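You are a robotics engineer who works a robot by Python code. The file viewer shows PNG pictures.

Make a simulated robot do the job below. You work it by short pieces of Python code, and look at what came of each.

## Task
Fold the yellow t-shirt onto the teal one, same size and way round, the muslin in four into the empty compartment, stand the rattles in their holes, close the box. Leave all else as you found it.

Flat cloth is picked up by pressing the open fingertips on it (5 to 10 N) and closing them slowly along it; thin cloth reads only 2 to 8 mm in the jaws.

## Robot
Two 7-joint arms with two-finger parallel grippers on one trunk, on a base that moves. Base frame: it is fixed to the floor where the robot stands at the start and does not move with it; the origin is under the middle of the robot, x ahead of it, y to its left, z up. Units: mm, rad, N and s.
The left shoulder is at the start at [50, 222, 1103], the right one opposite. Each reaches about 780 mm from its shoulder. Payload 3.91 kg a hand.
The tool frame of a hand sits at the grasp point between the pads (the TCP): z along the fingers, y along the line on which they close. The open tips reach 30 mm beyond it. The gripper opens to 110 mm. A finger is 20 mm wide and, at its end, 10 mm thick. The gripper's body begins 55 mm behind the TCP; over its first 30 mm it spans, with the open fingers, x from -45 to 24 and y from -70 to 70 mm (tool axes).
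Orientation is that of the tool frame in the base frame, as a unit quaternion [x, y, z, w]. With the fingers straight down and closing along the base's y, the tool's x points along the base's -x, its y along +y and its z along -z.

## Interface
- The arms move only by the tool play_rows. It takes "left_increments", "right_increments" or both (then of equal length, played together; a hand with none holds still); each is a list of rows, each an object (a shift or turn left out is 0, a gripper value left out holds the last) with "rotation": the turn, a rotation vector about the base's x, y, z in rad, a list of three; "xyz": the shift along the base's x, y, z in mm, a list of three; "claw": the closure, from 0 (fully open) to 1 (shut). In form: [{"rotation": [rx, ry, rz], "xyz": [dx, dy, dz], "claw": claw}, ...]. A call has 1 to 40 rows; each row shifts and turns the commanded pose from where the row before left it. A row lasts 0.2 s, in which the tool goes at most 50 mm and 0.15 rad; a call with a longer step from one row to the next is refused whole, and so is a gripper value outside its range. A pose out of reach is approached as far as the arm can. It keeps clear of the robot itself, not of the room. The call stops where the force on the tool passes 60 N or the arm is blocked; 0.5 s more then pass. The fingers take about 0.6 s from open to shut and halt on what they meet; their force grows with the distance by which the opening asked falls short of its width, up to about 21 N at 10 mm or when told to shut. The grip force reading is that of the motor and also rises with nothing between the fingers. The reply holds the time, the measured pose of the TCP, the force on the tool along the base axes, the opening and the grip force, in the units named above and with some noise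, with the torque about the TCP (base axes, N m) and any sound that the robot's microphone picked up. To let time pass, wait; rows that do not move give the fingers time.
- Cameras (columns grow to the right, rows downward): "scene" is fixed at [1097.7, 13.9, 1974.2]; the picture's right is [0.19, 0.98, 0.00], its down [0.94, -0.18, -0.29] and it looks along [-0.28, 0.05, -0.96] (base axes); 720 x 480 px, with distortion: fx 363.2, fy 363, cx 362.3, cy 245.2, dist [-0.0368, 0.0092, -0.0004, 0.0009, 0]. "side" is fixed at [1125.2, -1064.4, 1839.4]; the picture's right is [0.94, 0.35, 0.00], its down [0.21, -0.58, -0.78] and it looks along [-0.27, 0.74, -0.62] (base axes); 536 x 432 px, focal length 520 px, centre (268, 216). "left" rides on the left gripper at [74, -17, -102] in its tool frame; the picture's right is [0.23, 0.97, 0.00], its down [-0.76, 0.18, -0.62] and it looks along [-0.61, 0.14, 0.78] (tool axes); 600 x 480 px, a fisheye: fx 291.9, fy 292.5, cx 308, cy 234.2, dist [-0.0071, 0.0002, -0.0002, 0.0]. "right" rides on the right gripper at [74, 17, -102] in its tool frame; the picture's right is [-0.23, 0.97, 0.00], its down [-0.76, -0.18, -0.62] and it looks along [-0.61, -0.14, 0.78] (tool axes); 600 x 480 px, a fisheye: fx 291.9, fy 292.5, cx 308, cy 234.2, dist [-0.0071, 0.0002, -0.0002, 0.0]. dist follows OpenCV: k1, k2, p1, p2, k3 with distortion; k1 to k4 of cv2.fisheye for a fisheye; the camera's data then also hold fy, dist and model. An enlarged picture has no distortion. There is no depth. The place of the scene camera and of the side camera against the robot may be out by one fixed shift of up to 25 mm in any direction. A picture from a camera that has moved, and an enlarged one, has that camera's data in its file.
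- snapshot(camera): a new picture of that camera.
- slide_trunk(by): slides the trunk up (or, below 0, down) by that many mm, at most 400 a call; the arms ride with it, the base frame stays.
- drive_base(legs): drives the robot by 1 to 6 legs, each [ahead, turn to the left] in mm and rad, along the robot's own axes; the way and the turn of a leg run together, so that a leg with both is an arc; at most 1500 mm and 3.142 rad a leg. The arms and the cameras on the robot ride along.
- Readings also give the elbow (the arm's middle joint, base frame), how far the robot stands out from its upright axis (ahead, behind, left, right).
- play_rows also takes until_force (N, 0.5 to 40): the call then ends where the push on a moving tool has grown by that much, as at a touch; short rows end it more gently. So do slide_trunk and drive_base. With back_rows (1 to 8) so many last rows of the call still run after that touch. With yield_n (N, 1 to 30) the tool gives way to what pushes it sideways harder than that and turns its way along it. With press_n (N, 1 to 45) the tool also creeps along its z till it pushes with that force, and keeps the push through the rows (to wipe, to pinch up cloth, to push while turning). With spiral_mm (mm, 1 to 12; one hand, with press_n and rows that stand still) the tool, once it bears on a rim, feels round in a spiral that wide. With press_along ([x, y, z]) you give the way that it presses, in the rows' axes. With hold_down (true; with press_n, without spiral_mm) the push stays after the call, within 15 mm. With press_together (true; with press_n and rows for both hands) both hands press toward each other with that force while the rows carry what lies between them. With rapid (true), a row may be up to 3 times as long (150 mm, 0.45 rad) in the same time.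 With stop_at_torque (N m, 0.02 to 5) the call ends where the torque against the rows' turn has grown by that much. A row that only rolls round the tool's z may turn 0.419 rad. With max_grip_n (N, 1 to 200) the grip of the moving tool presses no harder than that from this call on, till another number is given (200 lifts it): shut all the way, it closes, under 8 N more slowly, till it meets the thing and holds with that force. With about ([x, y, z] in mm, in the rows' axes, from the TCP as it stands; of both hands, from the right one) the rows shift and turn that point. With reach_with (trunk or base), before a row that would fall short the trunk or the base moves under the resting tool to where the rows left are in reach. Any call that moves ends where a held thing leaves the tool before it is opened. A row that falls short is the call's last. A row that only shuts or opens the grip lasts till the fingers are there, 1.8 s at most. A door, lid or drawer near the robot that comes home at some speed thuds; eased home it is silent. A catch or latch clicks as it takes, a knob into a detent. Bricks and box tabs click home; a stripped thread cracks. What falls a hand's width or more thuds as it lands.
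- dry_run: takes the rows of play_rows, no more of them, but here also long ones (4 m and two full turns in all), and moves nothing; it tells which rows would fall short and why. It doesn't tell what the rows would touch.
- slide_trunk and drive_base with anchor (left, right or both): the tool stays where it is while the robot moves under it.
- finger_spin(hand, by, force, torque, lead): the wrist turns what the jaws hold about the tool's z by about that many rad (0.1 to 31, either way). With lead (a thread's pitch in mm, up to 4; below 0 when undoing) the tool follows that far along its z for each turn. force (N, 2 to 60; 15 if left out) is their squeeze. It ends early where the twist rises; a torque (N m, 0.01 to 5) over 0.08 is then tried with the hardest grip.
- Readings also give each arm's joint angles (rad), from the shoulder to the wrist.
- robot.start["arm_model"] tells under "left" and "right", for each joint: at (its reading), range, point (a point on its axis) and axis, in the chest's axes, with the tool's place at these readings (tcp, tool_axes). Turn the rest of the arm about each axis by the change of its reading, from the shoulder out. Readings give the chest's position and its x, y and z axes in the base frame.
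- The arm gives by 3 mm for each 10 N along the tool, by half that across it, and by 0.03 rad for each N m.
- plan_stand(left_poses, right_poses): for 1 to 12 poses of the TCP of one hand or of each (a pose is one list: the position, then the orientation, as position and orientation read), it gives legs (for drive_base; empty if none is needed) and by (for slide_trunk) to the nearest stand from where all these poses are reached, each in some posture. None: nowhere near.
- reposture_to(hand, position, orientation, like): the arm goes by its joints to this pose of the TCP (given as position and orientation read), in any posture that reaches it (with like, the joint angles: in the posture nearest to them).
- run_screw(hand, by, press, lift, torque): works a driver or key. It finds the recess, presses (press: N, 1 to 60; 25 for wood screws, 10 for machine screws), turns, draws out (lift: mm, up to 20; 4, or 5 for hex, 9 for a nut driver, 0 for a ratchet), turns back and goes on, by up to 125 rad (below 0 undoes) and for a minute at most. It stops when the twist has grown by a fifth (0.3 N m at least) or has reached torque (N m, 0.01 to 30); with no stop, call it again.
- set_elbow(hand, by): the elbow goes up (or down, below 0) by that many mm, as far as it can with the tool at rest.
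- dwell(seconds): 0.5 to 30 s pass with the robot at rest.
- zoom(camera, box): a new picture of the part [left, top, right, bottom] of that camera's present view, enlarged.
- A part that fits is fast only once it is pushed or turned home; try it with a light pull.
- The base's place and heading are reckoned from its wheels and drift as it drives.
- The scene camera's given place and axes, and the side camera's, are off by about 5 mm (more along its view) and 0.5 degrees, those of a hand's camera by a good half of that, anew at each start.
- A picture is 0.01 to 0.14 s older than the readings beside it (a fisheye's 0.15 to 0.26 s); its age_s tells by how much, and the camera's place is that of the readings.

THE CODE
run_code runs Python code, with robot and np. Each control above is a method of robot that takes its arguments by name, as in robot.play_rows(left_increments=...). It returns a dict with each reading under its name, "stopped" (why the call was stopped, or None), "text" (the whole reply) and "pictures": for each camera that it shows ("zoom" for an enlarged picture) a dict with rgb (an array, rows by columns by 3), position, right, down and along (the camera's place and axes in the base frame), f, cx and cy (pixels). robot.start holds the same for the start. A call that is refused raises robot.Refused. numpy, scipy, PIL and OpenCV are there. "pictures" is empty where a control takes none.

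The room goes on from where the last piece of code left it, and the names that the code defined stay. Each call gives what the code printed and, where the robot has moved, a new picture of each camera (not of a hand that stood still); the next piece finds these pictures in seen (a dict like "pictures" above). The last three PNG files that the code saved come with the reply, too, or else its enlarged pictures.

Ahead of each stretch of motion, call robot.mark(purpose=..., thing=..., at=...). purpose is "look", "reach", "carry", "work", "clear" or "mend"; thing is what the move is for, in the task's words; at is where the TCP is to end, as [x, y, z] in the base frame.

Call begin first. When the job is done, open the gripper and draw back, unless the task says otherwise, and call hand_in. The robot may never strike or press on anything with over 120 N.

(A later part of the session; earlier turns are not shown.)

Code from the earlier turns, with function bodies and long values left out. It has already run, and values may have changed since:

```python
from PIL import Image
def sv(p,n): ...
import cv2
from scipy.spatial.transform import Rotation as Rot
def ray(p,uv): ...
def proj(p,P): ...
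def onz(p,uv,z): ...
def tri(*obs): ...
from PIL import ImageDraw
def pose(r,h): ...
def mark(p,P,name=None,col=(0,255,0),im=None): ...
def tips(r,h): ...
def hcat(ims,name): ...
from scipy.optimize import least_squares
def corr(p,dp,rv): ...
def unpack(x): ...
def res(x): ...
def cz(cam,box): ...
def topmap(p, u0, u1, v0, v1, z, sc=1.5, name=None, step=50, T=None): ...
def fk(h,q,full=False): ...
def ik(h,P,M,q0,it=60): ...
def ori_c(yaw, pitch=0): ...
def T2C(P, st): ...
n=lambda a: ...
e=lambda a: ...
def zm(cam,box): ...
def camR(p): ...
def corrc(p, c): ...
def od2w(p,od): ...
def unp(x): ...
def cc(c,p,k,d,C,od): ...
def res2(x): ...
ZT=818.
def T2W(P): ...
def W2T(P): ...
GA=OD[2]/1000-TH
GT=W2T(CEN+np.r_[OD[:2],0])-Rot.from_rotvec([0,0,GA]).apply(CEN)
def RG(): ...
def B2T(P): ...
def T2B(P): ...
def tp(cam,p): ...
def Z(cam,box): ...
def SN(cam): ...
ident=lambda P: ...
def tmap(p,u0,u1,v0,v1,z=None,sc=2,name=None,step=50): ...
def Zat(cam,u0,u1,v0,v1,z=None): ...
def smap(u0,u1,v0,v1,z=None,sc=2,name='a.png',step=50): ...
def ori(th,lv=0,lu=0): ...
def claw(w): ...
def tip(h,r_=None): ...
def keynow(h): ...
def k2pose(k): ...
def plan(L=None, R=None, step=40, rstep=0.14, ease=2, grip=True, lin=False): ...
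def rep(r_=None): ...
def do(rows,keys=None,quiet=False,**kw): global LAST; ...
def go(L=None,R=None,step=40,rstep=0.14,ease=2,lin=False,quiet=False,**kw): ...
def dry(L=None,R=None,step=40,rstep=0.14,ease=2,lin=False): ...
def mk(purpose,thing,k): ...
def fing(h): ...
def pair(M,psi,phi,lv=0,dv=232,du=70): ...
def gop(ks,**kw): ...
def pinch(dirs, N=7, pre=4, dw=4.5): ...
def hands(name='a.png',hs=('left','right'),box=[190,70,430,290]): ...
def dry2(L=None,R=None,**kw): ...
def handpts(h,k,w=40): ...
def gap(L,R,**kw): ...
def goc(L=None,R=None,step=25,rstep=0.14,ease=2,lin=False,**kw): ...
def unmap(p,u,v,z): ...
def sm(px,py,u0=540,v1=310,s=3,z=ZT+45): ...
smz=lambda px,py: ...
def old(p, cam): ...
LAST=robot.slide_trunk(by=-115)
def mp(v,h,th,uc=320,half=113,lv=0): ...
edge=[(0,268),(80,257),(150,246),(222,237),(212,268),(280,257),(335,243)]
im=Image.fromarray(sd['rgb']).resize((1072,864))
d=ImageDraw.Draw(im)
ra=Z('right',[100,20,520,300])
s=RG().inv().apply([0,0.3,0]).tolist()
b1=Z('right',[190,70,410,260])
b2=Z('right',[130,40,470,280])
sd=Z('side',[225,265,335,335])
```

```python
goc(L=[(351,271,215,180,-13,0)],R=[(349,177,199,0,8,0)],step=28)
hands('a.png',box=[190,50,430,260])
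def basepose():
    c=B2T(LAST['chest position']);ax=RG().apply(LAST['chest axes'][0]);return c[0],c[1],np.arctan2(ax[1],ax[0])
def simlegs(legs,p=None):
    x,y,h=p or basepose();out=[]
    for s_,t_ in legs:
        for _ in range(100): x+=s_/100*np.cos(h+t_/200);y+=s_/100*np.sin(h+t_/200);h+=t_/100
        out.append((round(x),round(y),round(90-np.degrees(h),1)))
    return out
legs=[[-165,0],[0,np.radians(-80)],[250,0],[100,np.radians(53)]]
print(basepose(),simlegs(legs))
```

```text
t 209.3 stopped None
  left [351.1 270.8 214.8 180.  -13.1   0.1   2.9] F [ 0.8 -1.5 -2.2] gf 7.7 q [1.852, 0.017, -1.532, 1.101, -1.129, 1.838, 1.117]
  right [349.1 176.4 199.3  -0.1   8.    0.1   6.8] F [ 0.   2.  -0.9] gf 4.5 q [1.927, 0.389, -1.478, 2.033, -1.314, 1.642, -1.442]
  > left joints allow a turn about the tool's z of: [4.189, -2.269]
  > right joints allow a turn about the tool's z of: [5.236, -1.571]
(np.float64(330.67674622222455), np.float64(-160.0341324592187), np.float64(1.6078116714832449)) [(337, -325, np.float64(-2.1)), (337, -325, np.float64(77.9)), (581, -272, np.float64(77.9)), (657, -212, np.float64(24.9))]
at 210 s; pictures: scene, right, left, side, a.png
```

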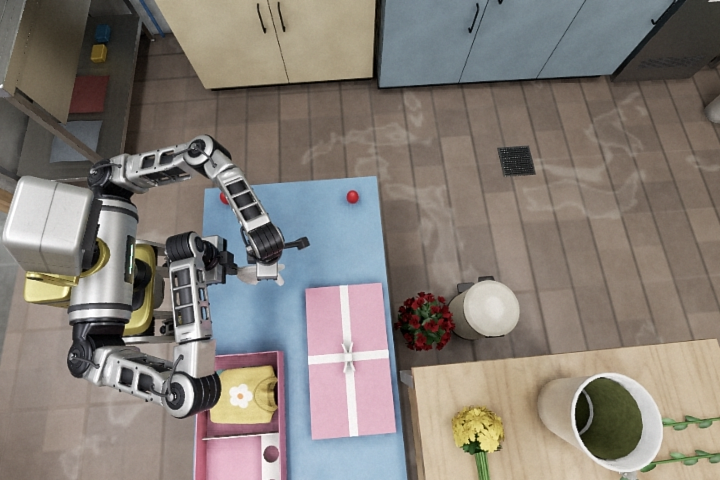

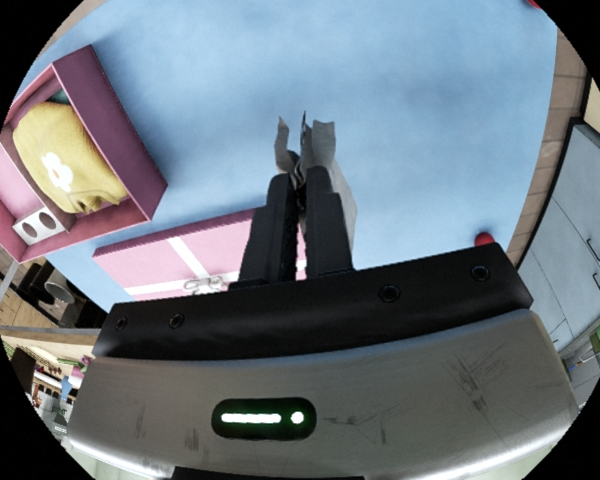

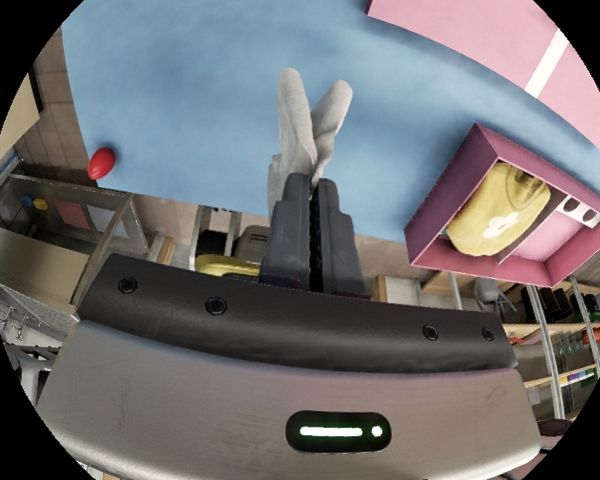

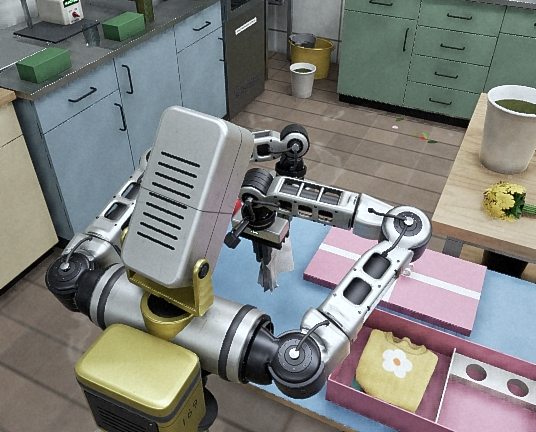

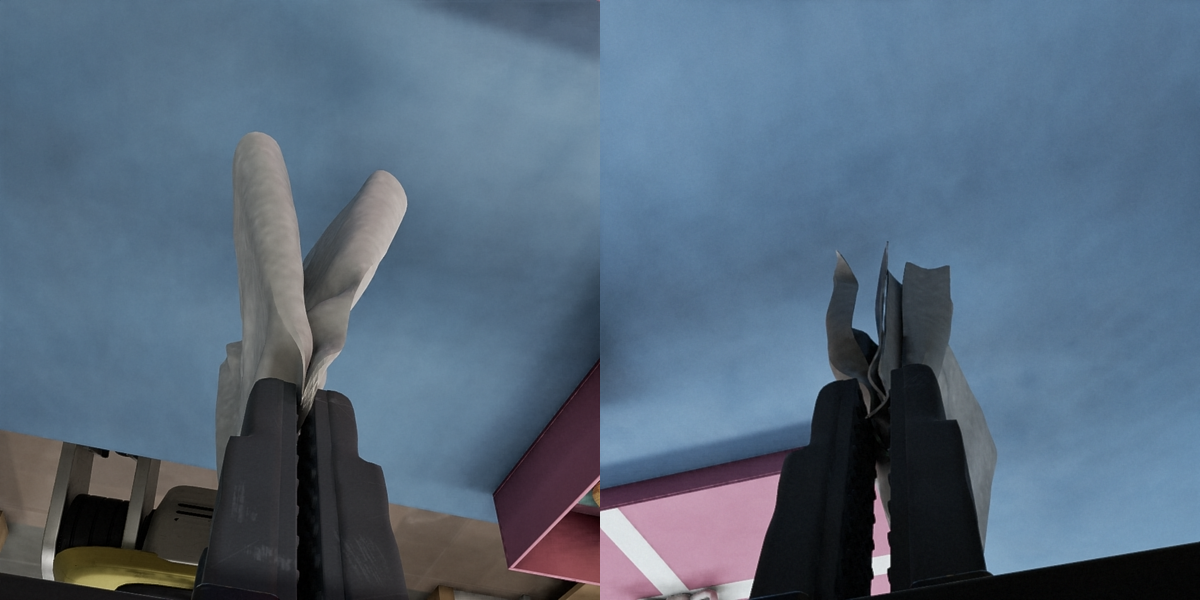

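```python
mk('carry','muslin',(938,75,8,0,8))
LAST=robot.drive_base(legs=[[float(a),float(b)] for a,b in legs]);rep()
print(basepose())
la=Z('left',[60,0,560,330]);ra=Z('right',[60,0,560,330])
hcat([tmap(la,520,1040,-20,320,z=ZT+69,sc=1.5,step=50),tmap(ra,520,1040,-20,320,z=ZT+69,sc=1.5,step=50)],'a.png')
```

```text
t 218.5 stopped None
  left [856.  186.1 214.9 155.2 -12.   -5.4   2.9] F [ 0.5 -0.7 -1. ] gf 7.2 q [1.852, 0.017, -1.532, 1.101, -1.129, 1.838, 1.117]
  right [815.  100.8 198.5 -24.4   7.2   3.4   7.2] F [ 1.9  1.3 -0.6] gf 4.5 q [1.923, 0.391, -1.478, 2.035, -1.316, 1.641, -1.45]
(np.float64(657.3544063599593), np.float64(-196.95196510056968), np.float64(1.1756196387469149))
at 219 s; pictures: scene, right, left, side, a.png
```

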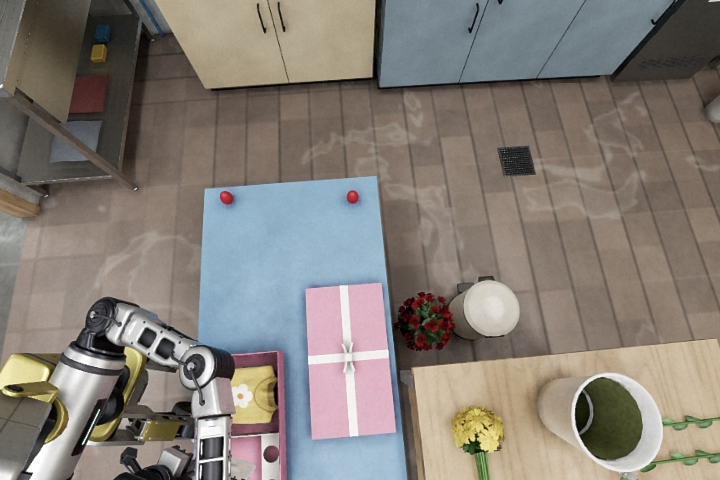

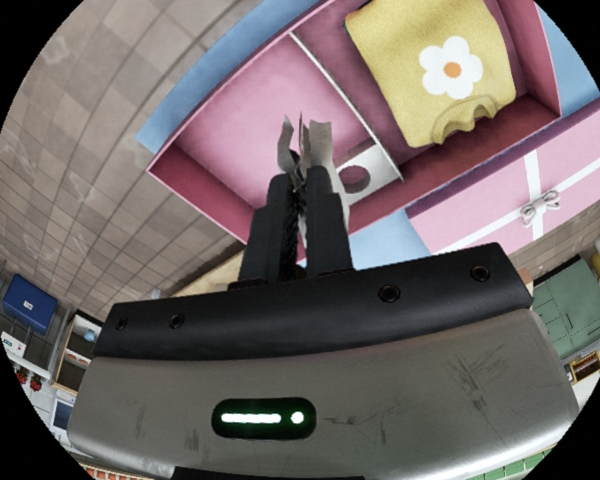

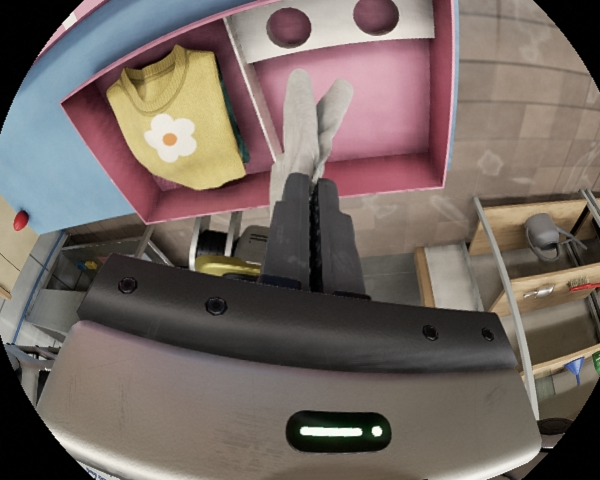

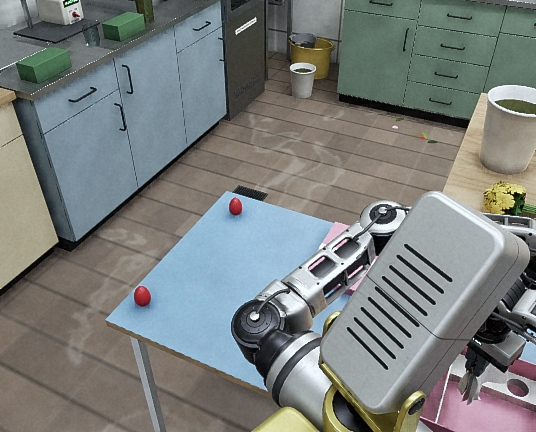

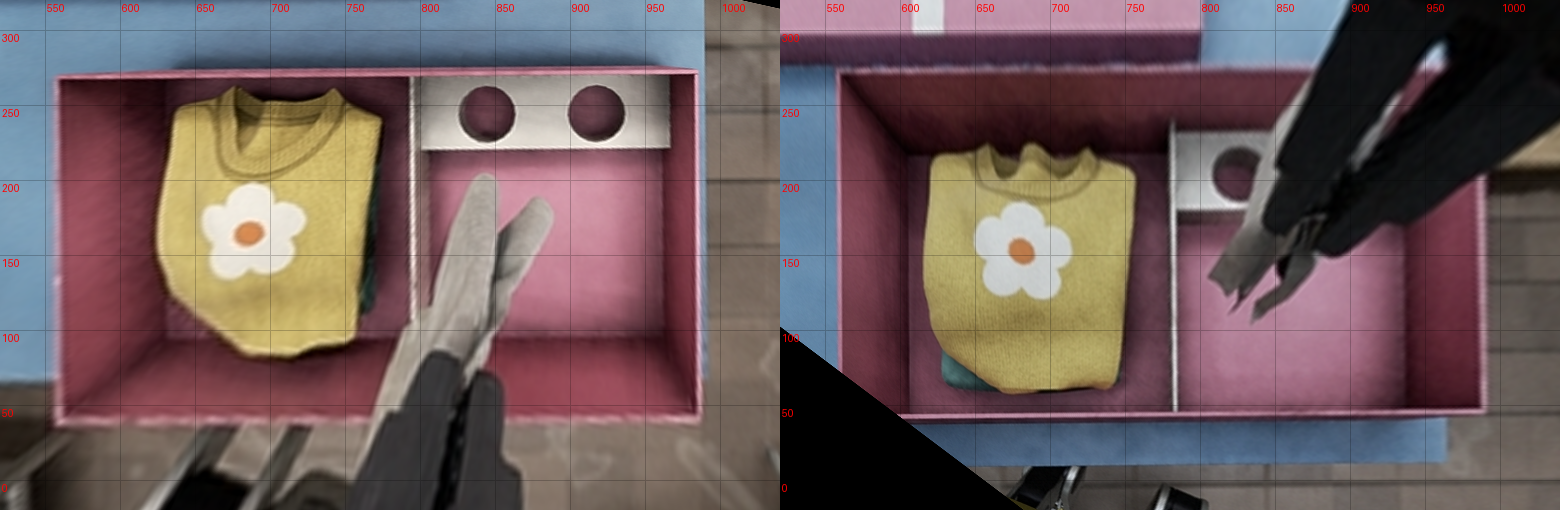

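```python
def crops(cam,pxs,r=14,name=None,size=300):
    out=[]
    for (x,y) in pxs:
        H,W=(480,600) if cam in('left','right') else ((480,720) if cam=='scene' else (432,536))
        out.append(Z(cam,[max(0,x-r),max(0,y-r),min(W,x+r),min(H,y+r)]))
    return out
def sheet(ps,name,size=300):
    hcat([Image.fromarray(p['rgb']).resize((size,int(size*p['rgb'].shape[0]/p['rgb'].shape[1]))) for p in ps],name)
cl=crops('left',[(146,222),(62,103),(444,187),(289,28),(224,20)],r=24);cr=crops('right',[(148,169),(562,116),(290,33),(401,180),(353,180)],r=24)
sheet(cl,'a.png');sheet(cr,'b.png')
print([p['rgb'].shape for p in cl+cr])
```

```text
[(600, 600, 3), (600, 600, 3), (600, 600, 3), (600, 600, 3), (600, 600, 3), (600, 600, 3), (600, 600, 3), (600, 600, 3), (600, 600, 3), (600, 600, 3)]
at 220 s; pictures: a.png, b.png
```

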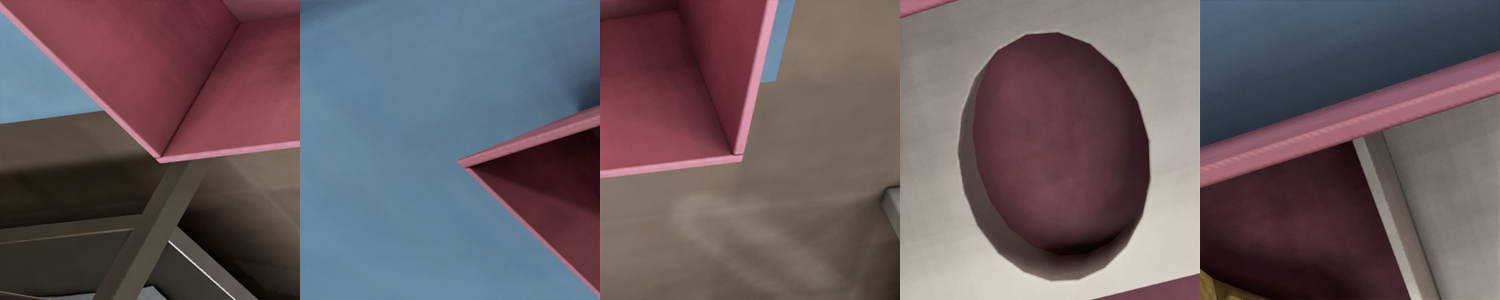

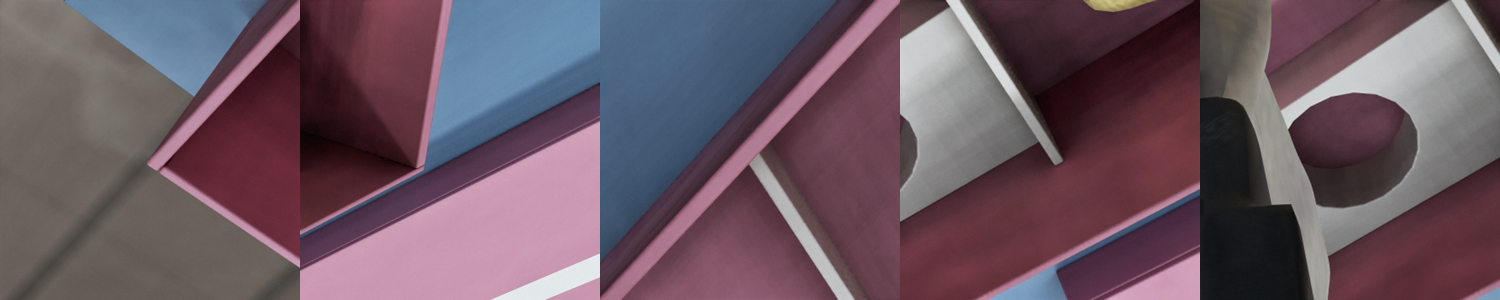

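```python
def px(i,x,y,size=300): return ((x-i*size)*600/size,y*600/size)
FL=tri((cl[1],px(1,457,161)),(cr[1],px(1,425,168)));NR=tri((cl[2],px(2,742,161)),(cr[0],px(0,147,164)))
H1=tri((cl[3],px(3,1055,157)),(cr[4],px(4,1353,150)))
print(FL,NR,H1)
hb=(FL[0][2]+NR[0][2])/2
NL=onz(cl[0],px(0,159,163),hb);print(hb-ZT,NL,np.linalg.norm(NR[0]-NL),np.linalg.norm(FL[0]-NL))
print('divider',[ (z,onz(cr[3],px(3,1058,163),ZT+z)[:2],onz(cl[4],px(4,1360,141),ZT+z)[:2],onz(cr[2],px(2,757,160),ZT+z)[:2]) for z in(45,55,65)])
def recal(meas,true):
    global GA,GT
    m=np.array(meas)[:,:2];t=np.array(true)[:,:2];mc,tc=m.mean(0),t.mean(0);a=m-mc;b=t-tc
    ang=np.arctan2((a[:,0]*b[:,1]-a[:,1]*b[:,0]).sum(),(a*b).sum());R=Rot.from_rotvec([0,0,ang])
    sh_=np.r_[tc,0]-R.apply(np.r_[mc,0]);GA+=ang;GT=R.apply(GT)+sh_
    print('recal: turn %.4f shift'%ang,tc-mc,'rest',(R.apply(np.c_[m,np.zeros(len(m))])+sh_)[:,:2]-t)
```

```text
(array([559.83, 270.21, 890.49]), [0.7, 0.7]) (array([985.22,  44.96, 893.28]), [0.5, 0.5]) (array([837.49, 237.88, 840.51]), [1.1, 1.1])
73.88517558102342 [563.3   41.54 891.89] 421.9302272421703 228.70433757213962
divider [(45, array([783.37, 263.58]), array([786.57, 266.98]), array([784.85,  48.76])), (55, array([782.54, 254.95]), array([789.98, 267.64]), array([783.97,  47.96])), (65, array([781.72, 246.32]), array([793.4 , 268.29]), array([783.09,  47.16]))]
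at 220 s; pictures: none, as the robot has not moved
```

```python
recal([FL[0],NL,NR[0]],[(566,265.9),(566,36.9),(988,36.9)])
def mm(u,h,dh=16): return (u,165,h,180,-13,0),(u,70,h-dh,0,8,0)
ks=[mm(745,200),mm(715,168),mm(765,150),mm(812,118,14),mm(852,84,9),mm(892,54,4),mm(922,28,1)]
print(gap([k[0] for k in ks],[k[1] for k in ks],step=24))
dry2([k[0] for k in ks]+[mm(940,9,0)[0]],[k[1] for k in ks]+[mm(940,9,0)[1]],step=24)
```

```text
recal: turn -0.0100 shift [ 3.88 -5.67] rest [[-0.77  0.06]
 [ 0.42  0.36]
 [ 0.35 -0.42]]
[38, 36, 36, 37, 38, 39, 39, 39, 39, 39, 39, 39, 39, 39, 39, 38, 38, 37, 37, 37]
21 rows: every row is in reach
at 220 s; pictures: scene, side
```

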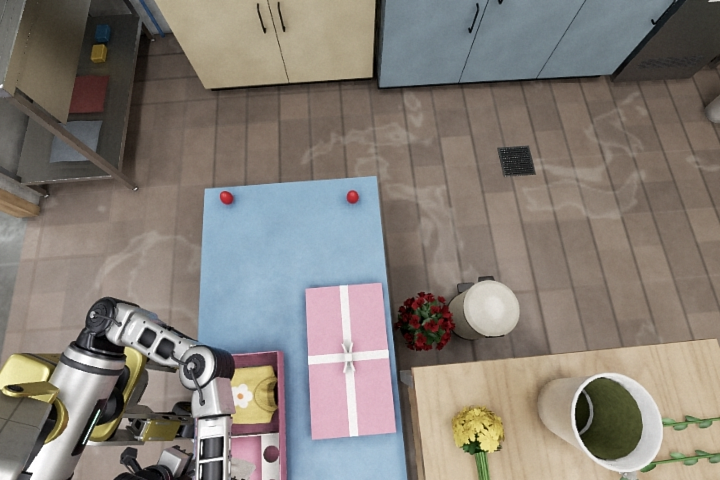

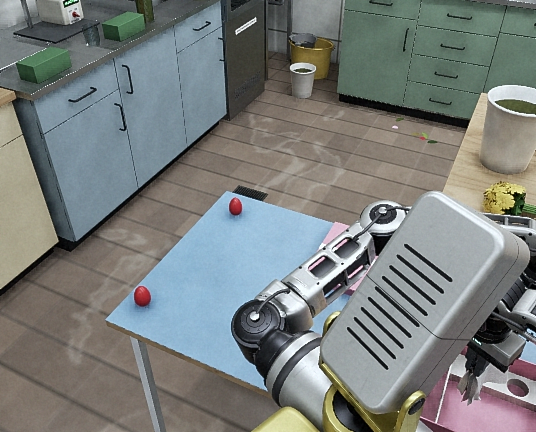

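```python
def mm(u,h,a=0):
    a=np.radians(a);return (u,165,h,180,-13,0),(u-16*np.sin(a),70,h-16*np.cos(a),0,8,0)
ks=[mm(745,200),mm(715,168),mm(765,150,25),mm(812,118,45),mm(852,84,65),mm(892,54,85),mm(925,26,90)]
goc(L=[k[0] for k in ks],R=[k[1] for k in ks],step=22)
la=Z('left',[60,40,480,330]);ra=Z('right',[160,30,560,330])
hcat([Image.fromarray(la['rgb']),Image.fromarray(ra['rgb'])],'a.png')
```

```text
t 224.5 stopped None
  left [924.3 165.4  26.  179.8 -12.8  -0.3   2.9] F [ 0.2 -1.3  1.4] gf 7.4 q [1.524, -0.127, -1.707, 0.977, -1.312, 1.457, 1.482]
  right [909.   69.9  25.4   0.1   8.    0.1   6.8] F [0.6 1.8 0. ] gf 4.0 q [1.593, 0.773, -1.798, 2.251, -1.822, 1.333, -2.033]
  > left joints allow a turn about the tool's z of: [4.363, -1.571]
  > right joints allow a turn about the tool's z of: [5.236, -1.047]
at 225 s; pictures: scene, right, left, side, a.png
```

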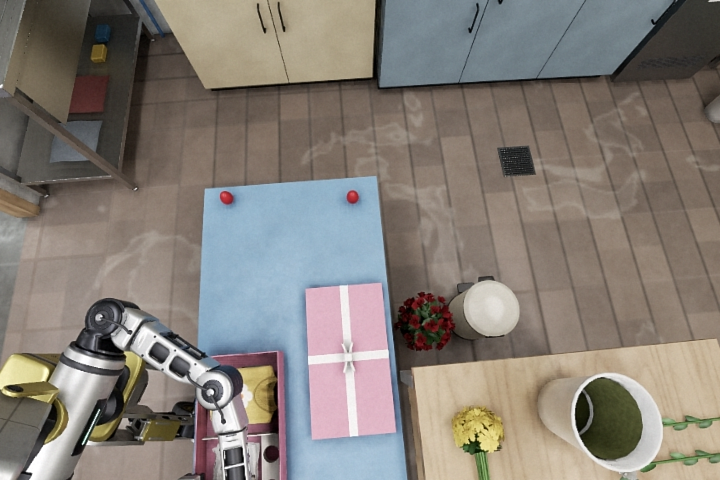

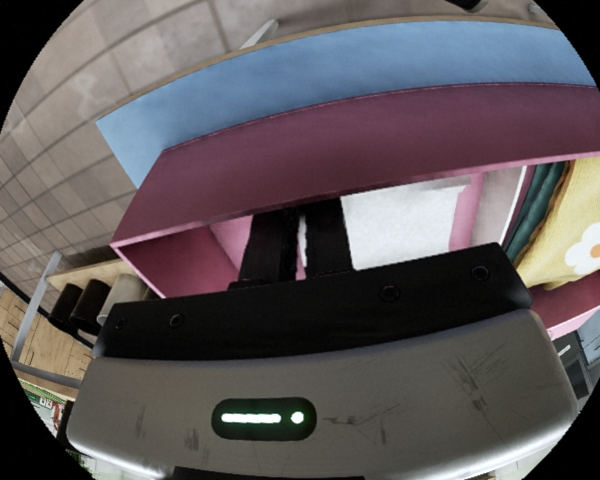

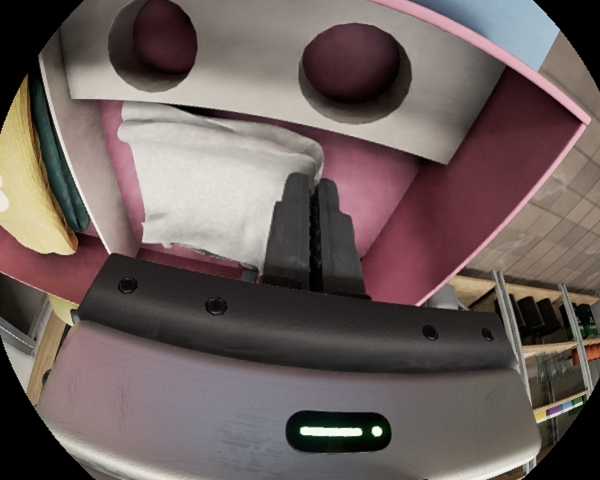

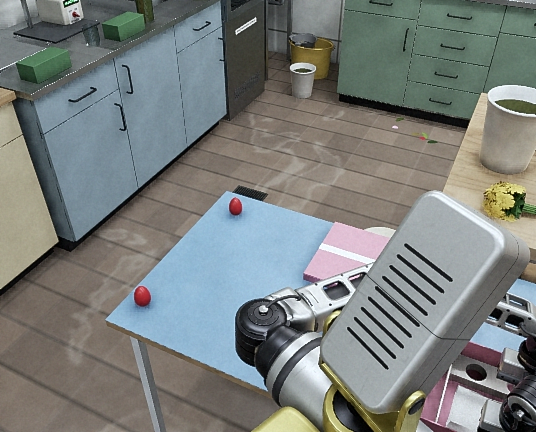

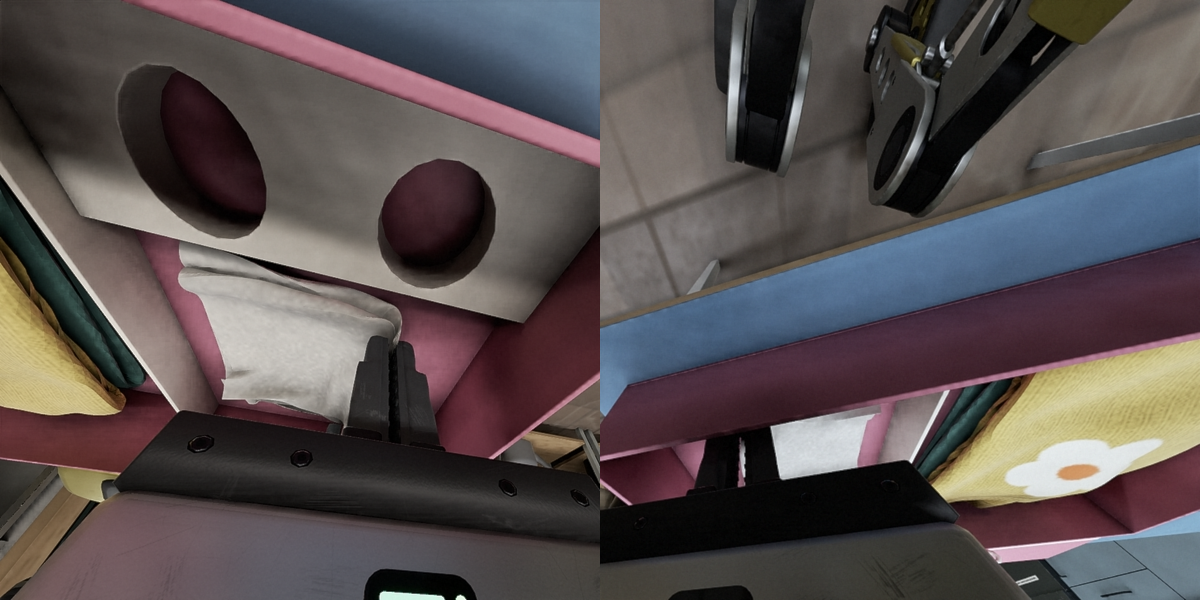

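```python
goc(L=[(929,165,15,180,-13,0)],R=[(913,70,15,0,8,0)],step=6,ease=0,quiet=True)
mk('clear','muslin',(940,70,110,0,8))
go(L=[(937,165,15,180,-13,0,19),(951,165,15,180,-13,0,19),(948,170,60,180,-13,0,19),(925,200,125,180,-10,0,30)],R=[(922,70,15,0,8,0,24),(950,70,15,0,8,0,24),(948,70,60,0,8,0,24),(945,70,125,0,6,0,30)],step=12,ease=0,lin=True)
la=Z('left',[130,0,520,300]);ra=Z('right',[130,0,520,300])
hcat([tmap(la,770,1010,20,280,z=ZT+9,sc=2.8,step=20),tmap(ra,770,1010,20,280,z=ZT+9,sc=2.8,step=20)],'a.png')
hcat([Image.fromarray(la['rgb']),Image.fromarray(ra['rgb'])],'b.png')
```

```text
t 228.6 stopped None
  left [925.1 199.6 124.3 180.  -10.4  -0.2  28.8] F [ 1.5 -0.2  0.8] gf 0.1 q [1.702, -0.145, -1.635, 0.859, -1.239, 1.625, 1.414]
  right [944.8  69.2 125.6  -0.1   5.8  -0.2  29.9] F [1.4 2.3 0. ] gf 0.2 q [1.813, 0.883, -1.653, 2.201, -1.464, 1.501, -2.229]
  > left joints allow a turn about the tool's z of: [4.363, -1.571]
  > right joints allow a turn about the tool's z of: [5.236, -0.698]
at 229 s; pictures: scene, right, left, side, a.png, b.png
```

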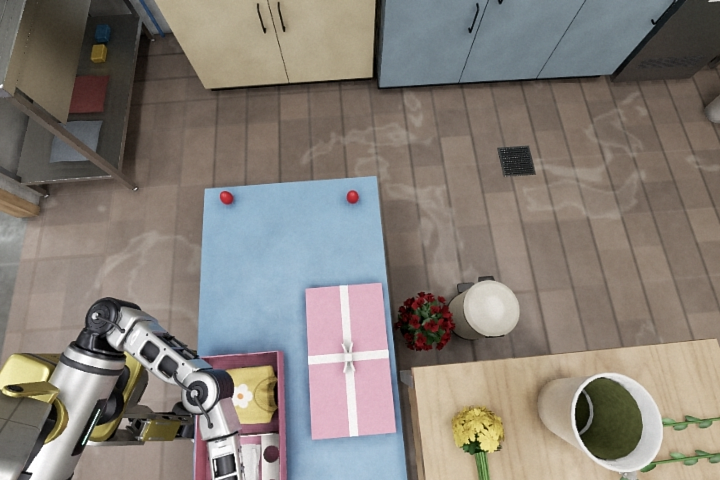

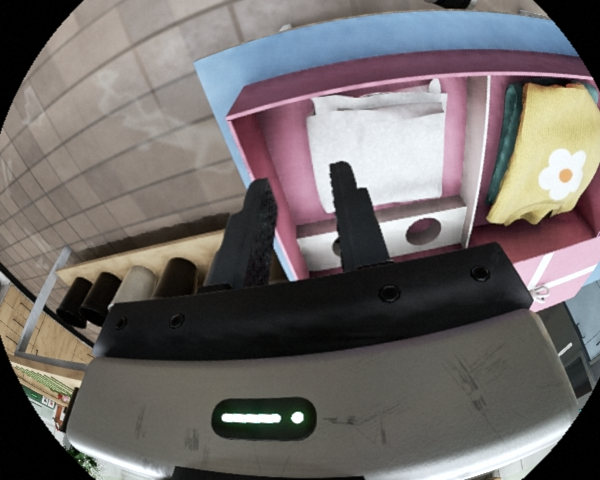

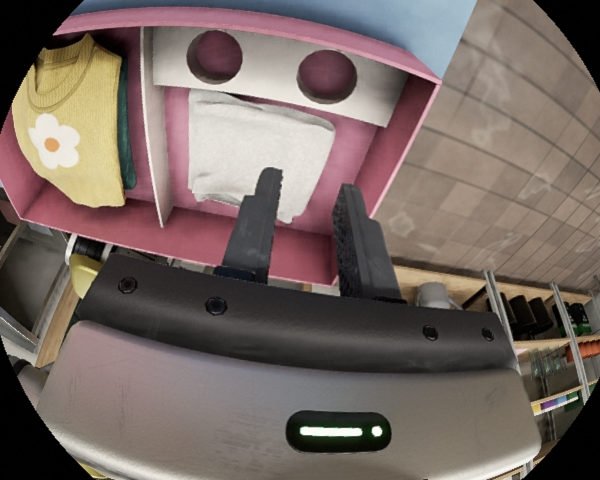

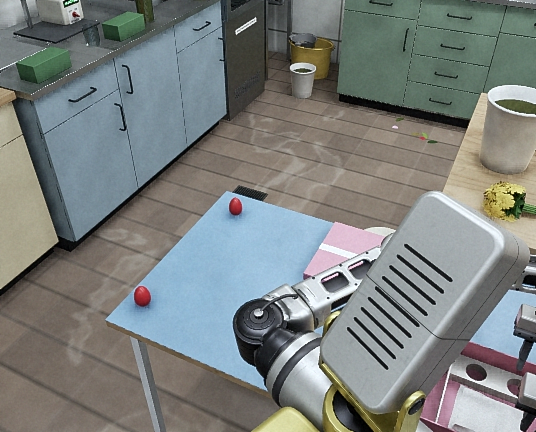

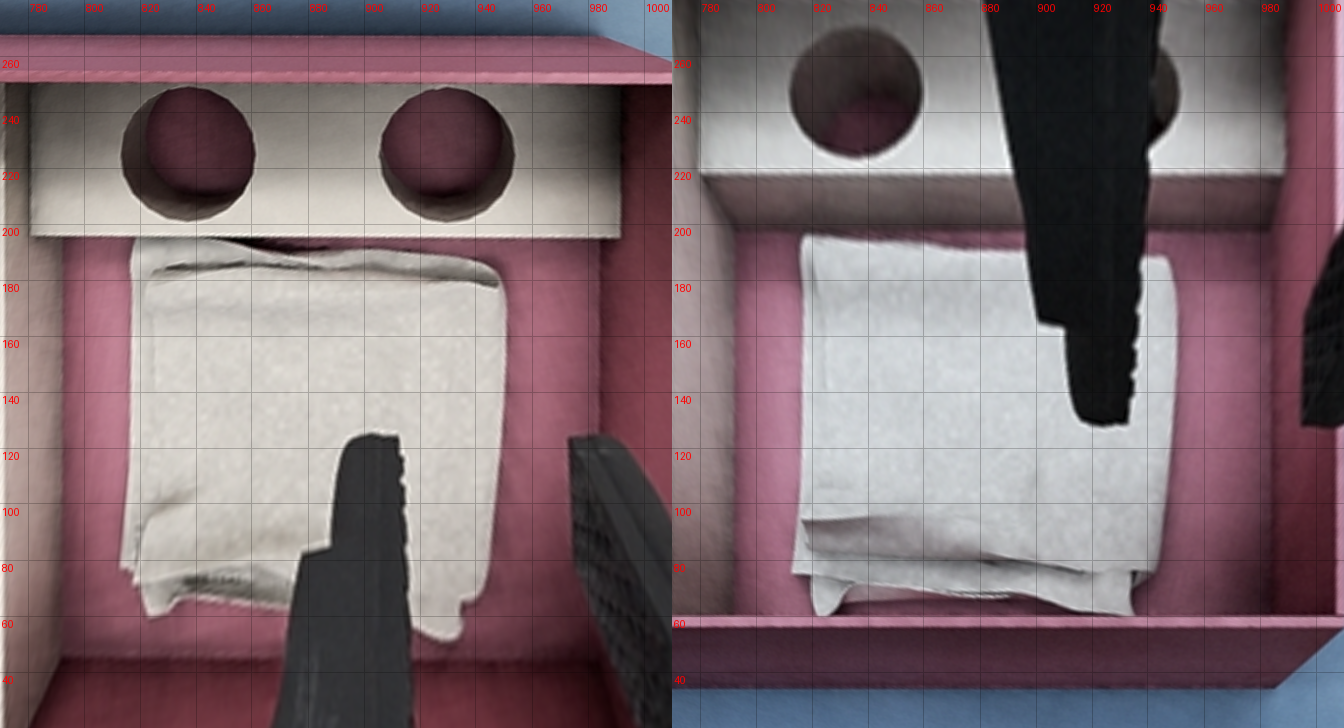

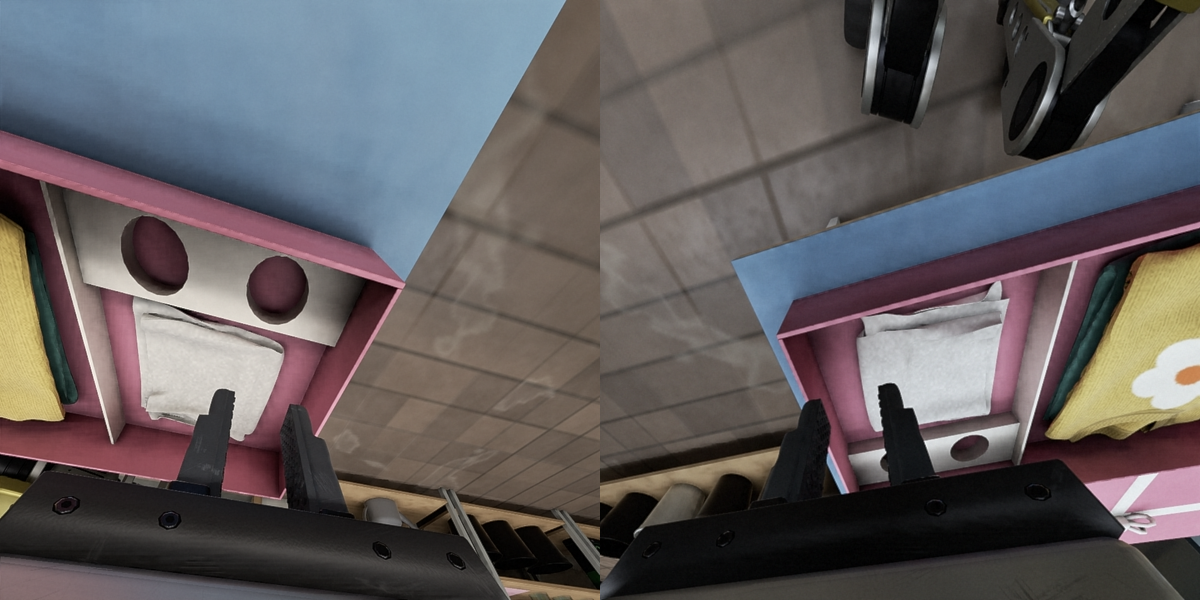

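```python
lz=Z('left',[170,15,380,120])
tmap(lz,790,990,190,280,z=ZT+22.5,sc=5,step=10,name='a.png')
def blob(p,fn,near=None):
    m=fn(p['rgb'].astype(int)).astype(np.uint8);m=cv2.morphologyEx(m,cv2.MORPH_CLOSE,np.ones((5,5),np.uint8))
    cs,_=cv2.findContours(m,cv2.RETR_EXTERNAL,cv2.CHAIN_APPROX_NONE)
    return cv2.convexHull(max(cs,key=cv2.contourArea))[:,0,:].astype(float)
red=lambda a:(a[...,0]>55)&(a[...,0]>1.9*a[...,1])&(a[...,0]>1.7*a[...,2])
E={}
for k,(bs,bd) in {'near':([211,183,241,213],[127,281,157,311]),'far':([338,182,368,212],[221,191,251,221])}.items():
    a,b=Z('scene',bs),Z('side',bd);ca,cb=blob(a,red),blob(b,red)
    ea,eb=cv2.fitEllipse(ca.astype(np.float32)),cv2.fitEllipse(cb.astype(np.float32))
    P,er=tri((a,ea[0]),(b,eb[0]));E[k]=P
    print(k,P-[0,0,ZT],er,[np.array(e_[1])*np.dot(P-p['position'],p['along'])/p['f'] for e_,p in((ea,a),(eb,b))])
    if k=='near': sheet([a,b],'b.png',400)
```

```text
near [50.72 84.28 25.15] [0.9, 0.9] [array([40.49, 49.95]), array([41.53, 51.18])]
far [ 83.17 509.58  26.87] [0.8, 0.8] [array([39.72, 44.3 ]), array([40.03, 52.8 ])]
at 229 s; pictures: a.png, b.png
```

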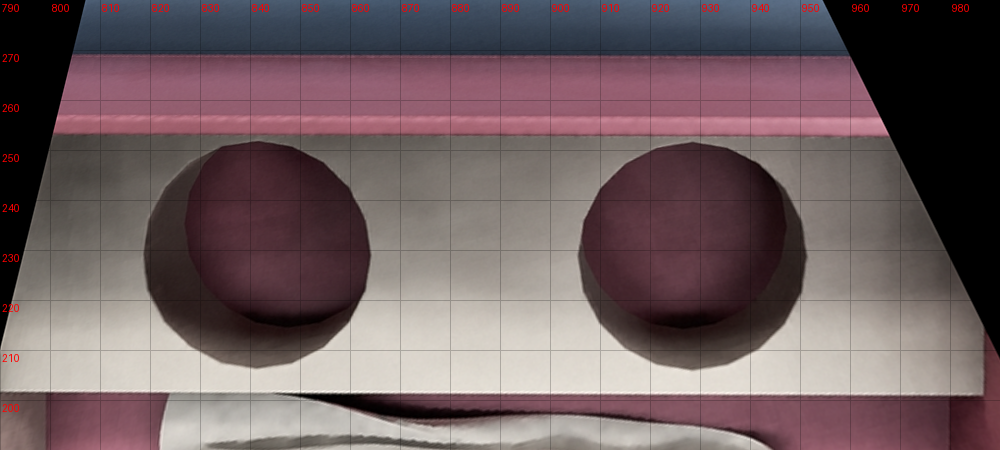

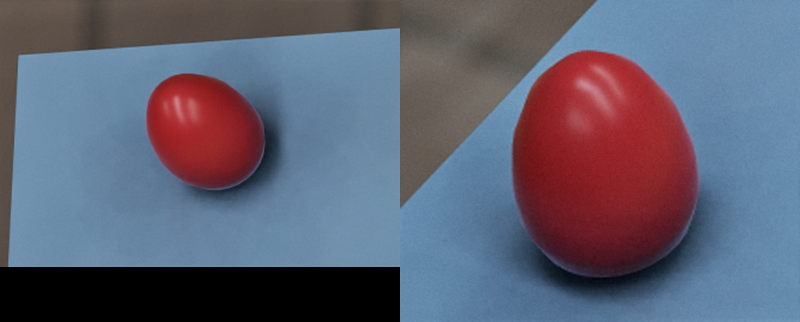

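```python
def R2T(f,l,p=None):
    x,y,h=p or basepose();return (x+f*np.cos(h)-l*np.sin(h),y+f*np.sin(h)+l*np.cos(h))
print(basepose())
legs=[[-150,0],[0,np.radians(93)],[255,0],[90,np.radians(-40)]]
print(simlegs(legs))
Lk=[R2T(400,400)+(135,180,0,0,66)];Rk=[R2T(360,60)+(130,0,0,0,66)]
print(min(gap(Lk,Rk,step=45)))
mk('reach','rattles',(51,84,18))
go(L=Lk,R=Rk,step=45,quiet=True)
LAST=robot.drive_base(legs=[[float(a),float(b)] for a,b in legs]);rep();print(basepose())
```

```text
(np.float64(658.1041442087536), np.float64(-202.25479564731893), np.float64(1.1659306197580914))
[(599, -340, np.float64(23.2)), (599, -340, np.float64(-69.8)), (360, -252, np.float64(-69.8)), (292, -195, np.float64(-29.8))]
65
t 240.5 stopped None
  left [-248.5  -37.6  134.5  232.6    0.    -0.1   65.9] F [1.2 1.8 0.1] gf 0.0 q [1.815, 1.342, -1.655, 1.792, -1.484, 1.709, 0.862]
  right [ 67.3  94.  130.   52.7   0.1   0.   65.9] F [-1.   0.9 -0.1] gf 0.1 q [1.801, 0.082, -1.623, 1.665, -1.346, 1.518, -1.979]
(np.float64(296.3474247002638), np.float64(-190.65109406309512), np.float64(2.0819720043924823))
at 240 s; pictures: scene, right, left, side
```

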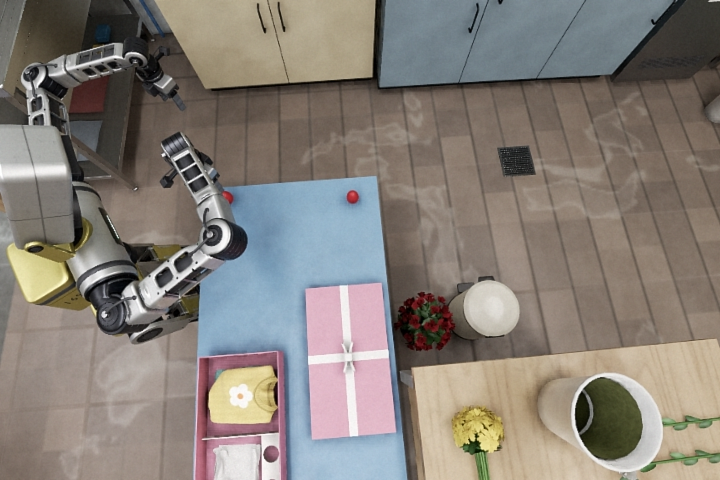

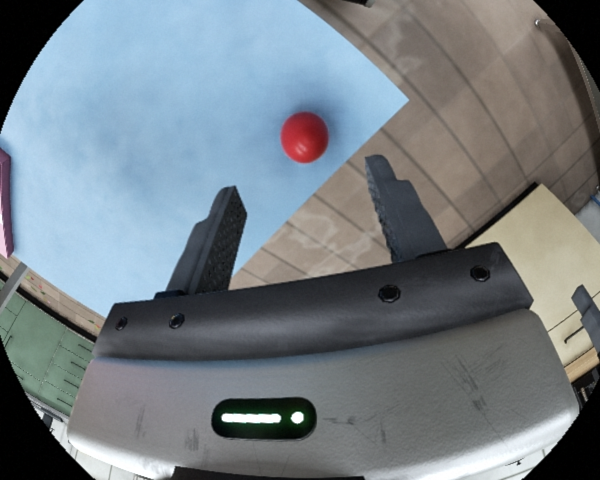

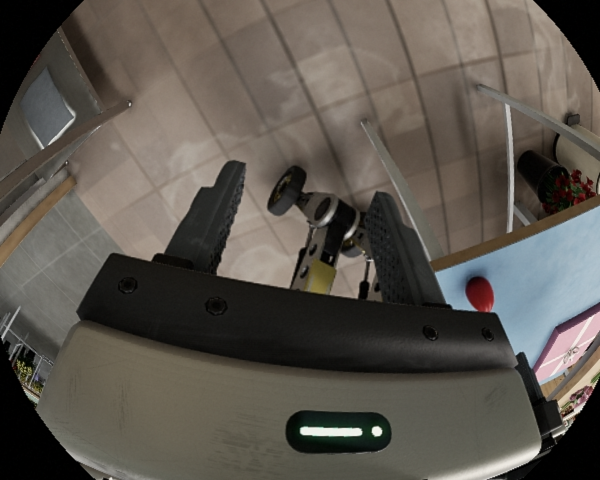

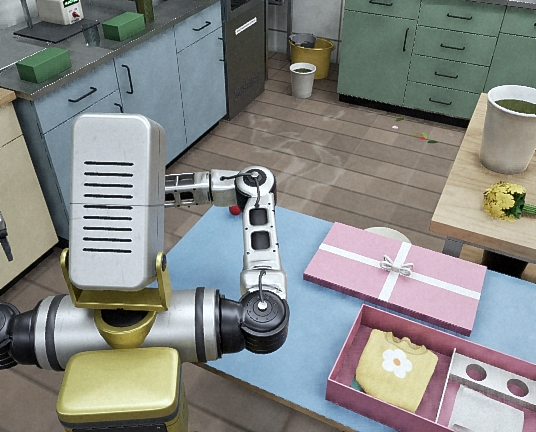

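```python
def egg(cam,box,z=26.):
    p=Z(cam,box);c=blob(p,red);e_=cv2.fitEllipse(c.astype(np.float32));P=onz(p,e_[0],ZT+z)
    return P,np.array(e_[1])*np.dot(P-p['position'],p['along'])/p['f'],p,e_[0]
Pe,dm,pe,ce=egg('right',[264,97,344,177]);print(Pe,dm)
rs=SN('right')
cor=onz(rs,(409,100),ZT+1);e1=onz(rs,(300,1),ZT+1);e2=onz(rs,(240,270),ZT+1);print(cor,e1,e2)
print('%.4f %.4f'%(np.arctan2(*(e1-cor)[1::-1]),np.arctan2(*(e2-cor)[1::-1])-np.pi/2))
Pl,dl,pl_,cl_=egg('left',[455,268,505,320]);print(Pl,tri((pe,ce),(pl_,cl_)))
sheet(crops('right',[(409,100)],r=20)+[pe],'a.png')
```

```text
[ 62.55 101.91 844.  ] [38.83 45.53]
[  9.04  16.02 819.  ] [139.54  12.8  819.  ] [ 12.31 297.78 819.  ]
-0.0247 -0.0116
[ 73.27 107.21 844.  ] (array([ 63.43, 102.38, 849.55]), [2.0, 2.0])
at 240 s; pictures: a.png
```

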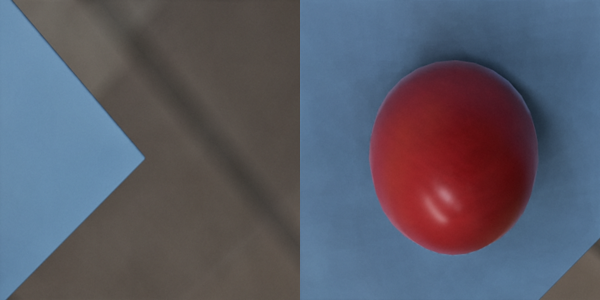

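```python
Pe=onz(pe,ce,ZT+28)
R_=Rot.from_rotvec([0,0,-0.018])
recal([Pe,Pe+R_.apply([200,0,0]),Pe+R_.apply([-200,0,0])],[(50.7,84.3),(250.7,84.3),(-149.3,84.3)])
th=keynow('right')[3]
go(R=[(50.7,84.3,75,th,0,0,62),(50.7,84.3,18,th,0,0,58)],step=25,quiet=True)
b1=Z('right',[200,70,410,280])
do({'right_increments':[{'claw':1.0}]+[{}]*3},max_grip_n=8)
b2=Z('right',[200,70,410,280])
mk('carry','rattles',(928,229,25))
go(R=[(55,88,125,th,0,0)],step=30)
b3=Z('right',[200,70,410,280]);sheet([b1,b2,b3],'a.png',450)
```

```text
recal: turn 0.0180 shift [-12.29 -17.04] rest [[-0.  0.]
 [-0.  0.]
 [ 0.  0.]]
t 244.3 stopped None
  left [-258.   -59.4  134.5  233.6    0.    -0.1   65.9] F [1.3 2.7 0. ] gf 0.1 q [1.815, 1.34, -1.655, 1.792, -1.484, 1.707, 0.862]
  right [50.6 84.8 17.8 53.7  0.1  0.1 40.7] F [-0.7  1.9  1.1] gf 7.2 q [1.609, 0.056, -1.792, 1.632, -1.546, 1.353, -1.981]
  > right joints allow a turn about the tool's z of: [5.411, -0.873]
t 245.8 stopped stopped in row 5 (right hand): the held thing left the tool; the commanded pose is now the measured one
  left [-258.1  -59.4  134.4  233.6    0.    -0.1   65.9] F [1.4 2.9 0.1] gf 0.0 q [1.815, 1.34, -1.655, 1.792, -1.484, 1.707, 0.862]
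  right [ 54.4  87.2 109.8  53.7  -0.2  -0.1  24.8] F [-0.7  1.1 -0.4] gf 0.0 q [1.754, 0.098, -1.644, 1.658, -1.391, 1.499, -2.002]
  > right joints allow a turn about the tool's z of: [5.585, -0.873]
  > stopped in row 5 (right hand): the held thing left the tool; the commanded pose is now the measured one
at 246 s; pictures: scene, right, side, a.png
```

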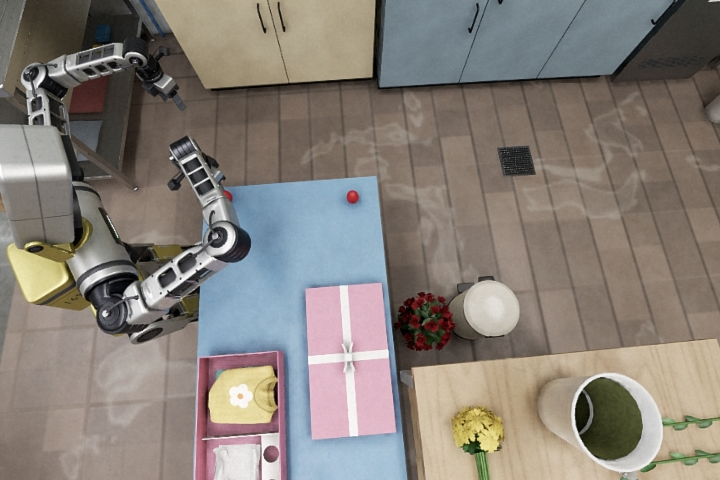

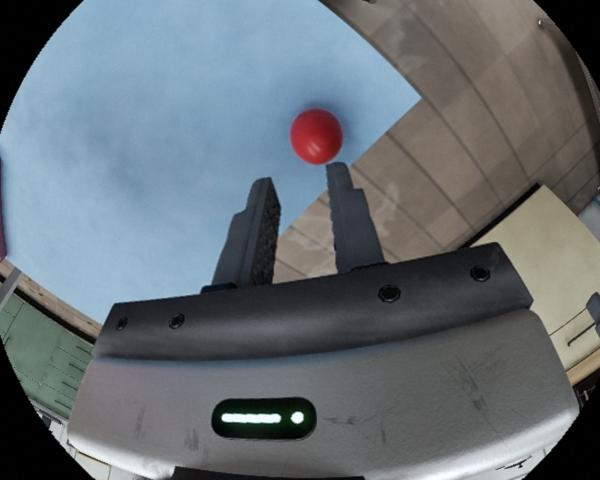

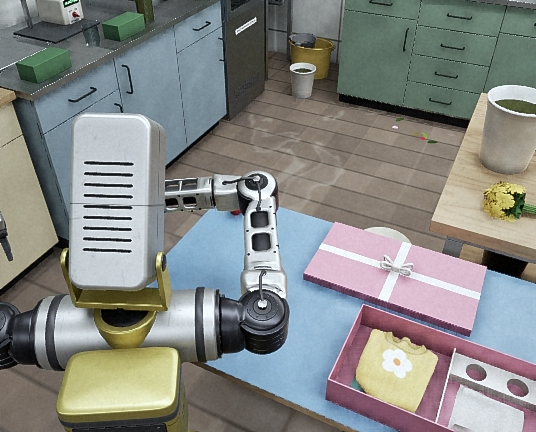

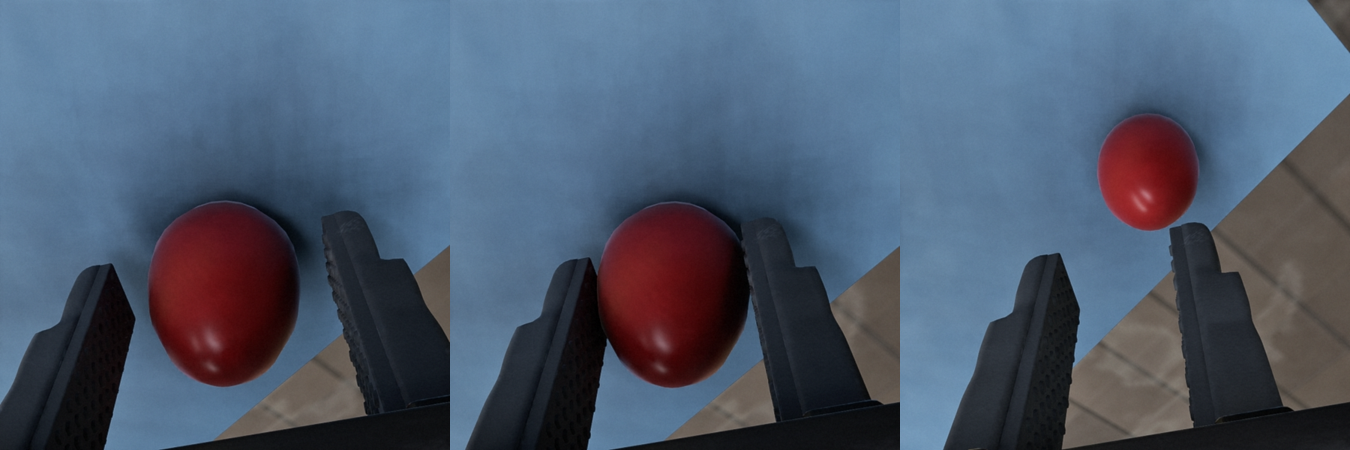

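```python
def eggpts(c,H,Rm,hw):
    t=np.linspace(-np.pi/2,np.pi/2,41);z=np.where(t<0,hw+hw*np.sin(t),hw+(H-hw)*np.sin(t));r_=Rm*np.cos(t)
    a=np.linspace(0,2*np.pi,48,endpoint=False)
    return np.stack([c[0]+np.outer(r_,np.cos(a)),c[1]+np.outer(r_,np.sin(a)),c[2]+z[:,None]+0*a],-1).reshape(-1,3)
dirs=np.stack([np.cos(np.linspace(0,2*np.pi,36,endpoint=False)),np.sin(np.linspace(0,2*np.pi,36,endpoint=False))],-1)
red2=lambda a:(a[...,0]>22)&(a[...,0]>1.7*a[...,1])&(a[...,0]>1.5*a[...,2])
def sup(c): return (c@dirs.T).max(0)
def rz(p,dp):
    q=dict(p);q['position']=p['position']+dp;return q
obs=[(b1,sup(blob(b1,red2)),[0,0])]
sa,sb=Z('scene',[338,182,368,212]),Z('side',[127,281,157,311])
def rs_(x):
    pts_=eggpts([x[0],x[1],ZT+1.3],*x[2:5]);r_=list((sup(proj(b1,pts_))-obs[0][1])/3)
    pts_=eggpts([x[5],x[6],ZT+1.3],*x[2:5]);r_+=list((sup(proj(b3,pts_))-sup(blob(b3,red2)))/3)
    pts_=eggpts([x[7],x[8],ZT+1.3],*x[2:5]);r_+=list((sup(proj(b,pts_))-sup(cb))/8)
    return np.array(r_)
b,cb=pl_,blob(pl_,red2)
s=least_squares(rs_,[50.7,84.3,55,20.5,22,50.7,84.3,63,102]);print(s.x,s.cost)
im=mark(b1,eggpts([s.x[0],s.x[1],ZT+1.3],*s.x[2:5])[::37]);im.save('a.png')
sv(pl_,'b.png')
```

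```text
[ 51.06  85.77  58.1   19.75  19.67  47.23  82.85  62.8  103.39] 9.299050040474542
at 247 s; pictures: a.png, b.png
```

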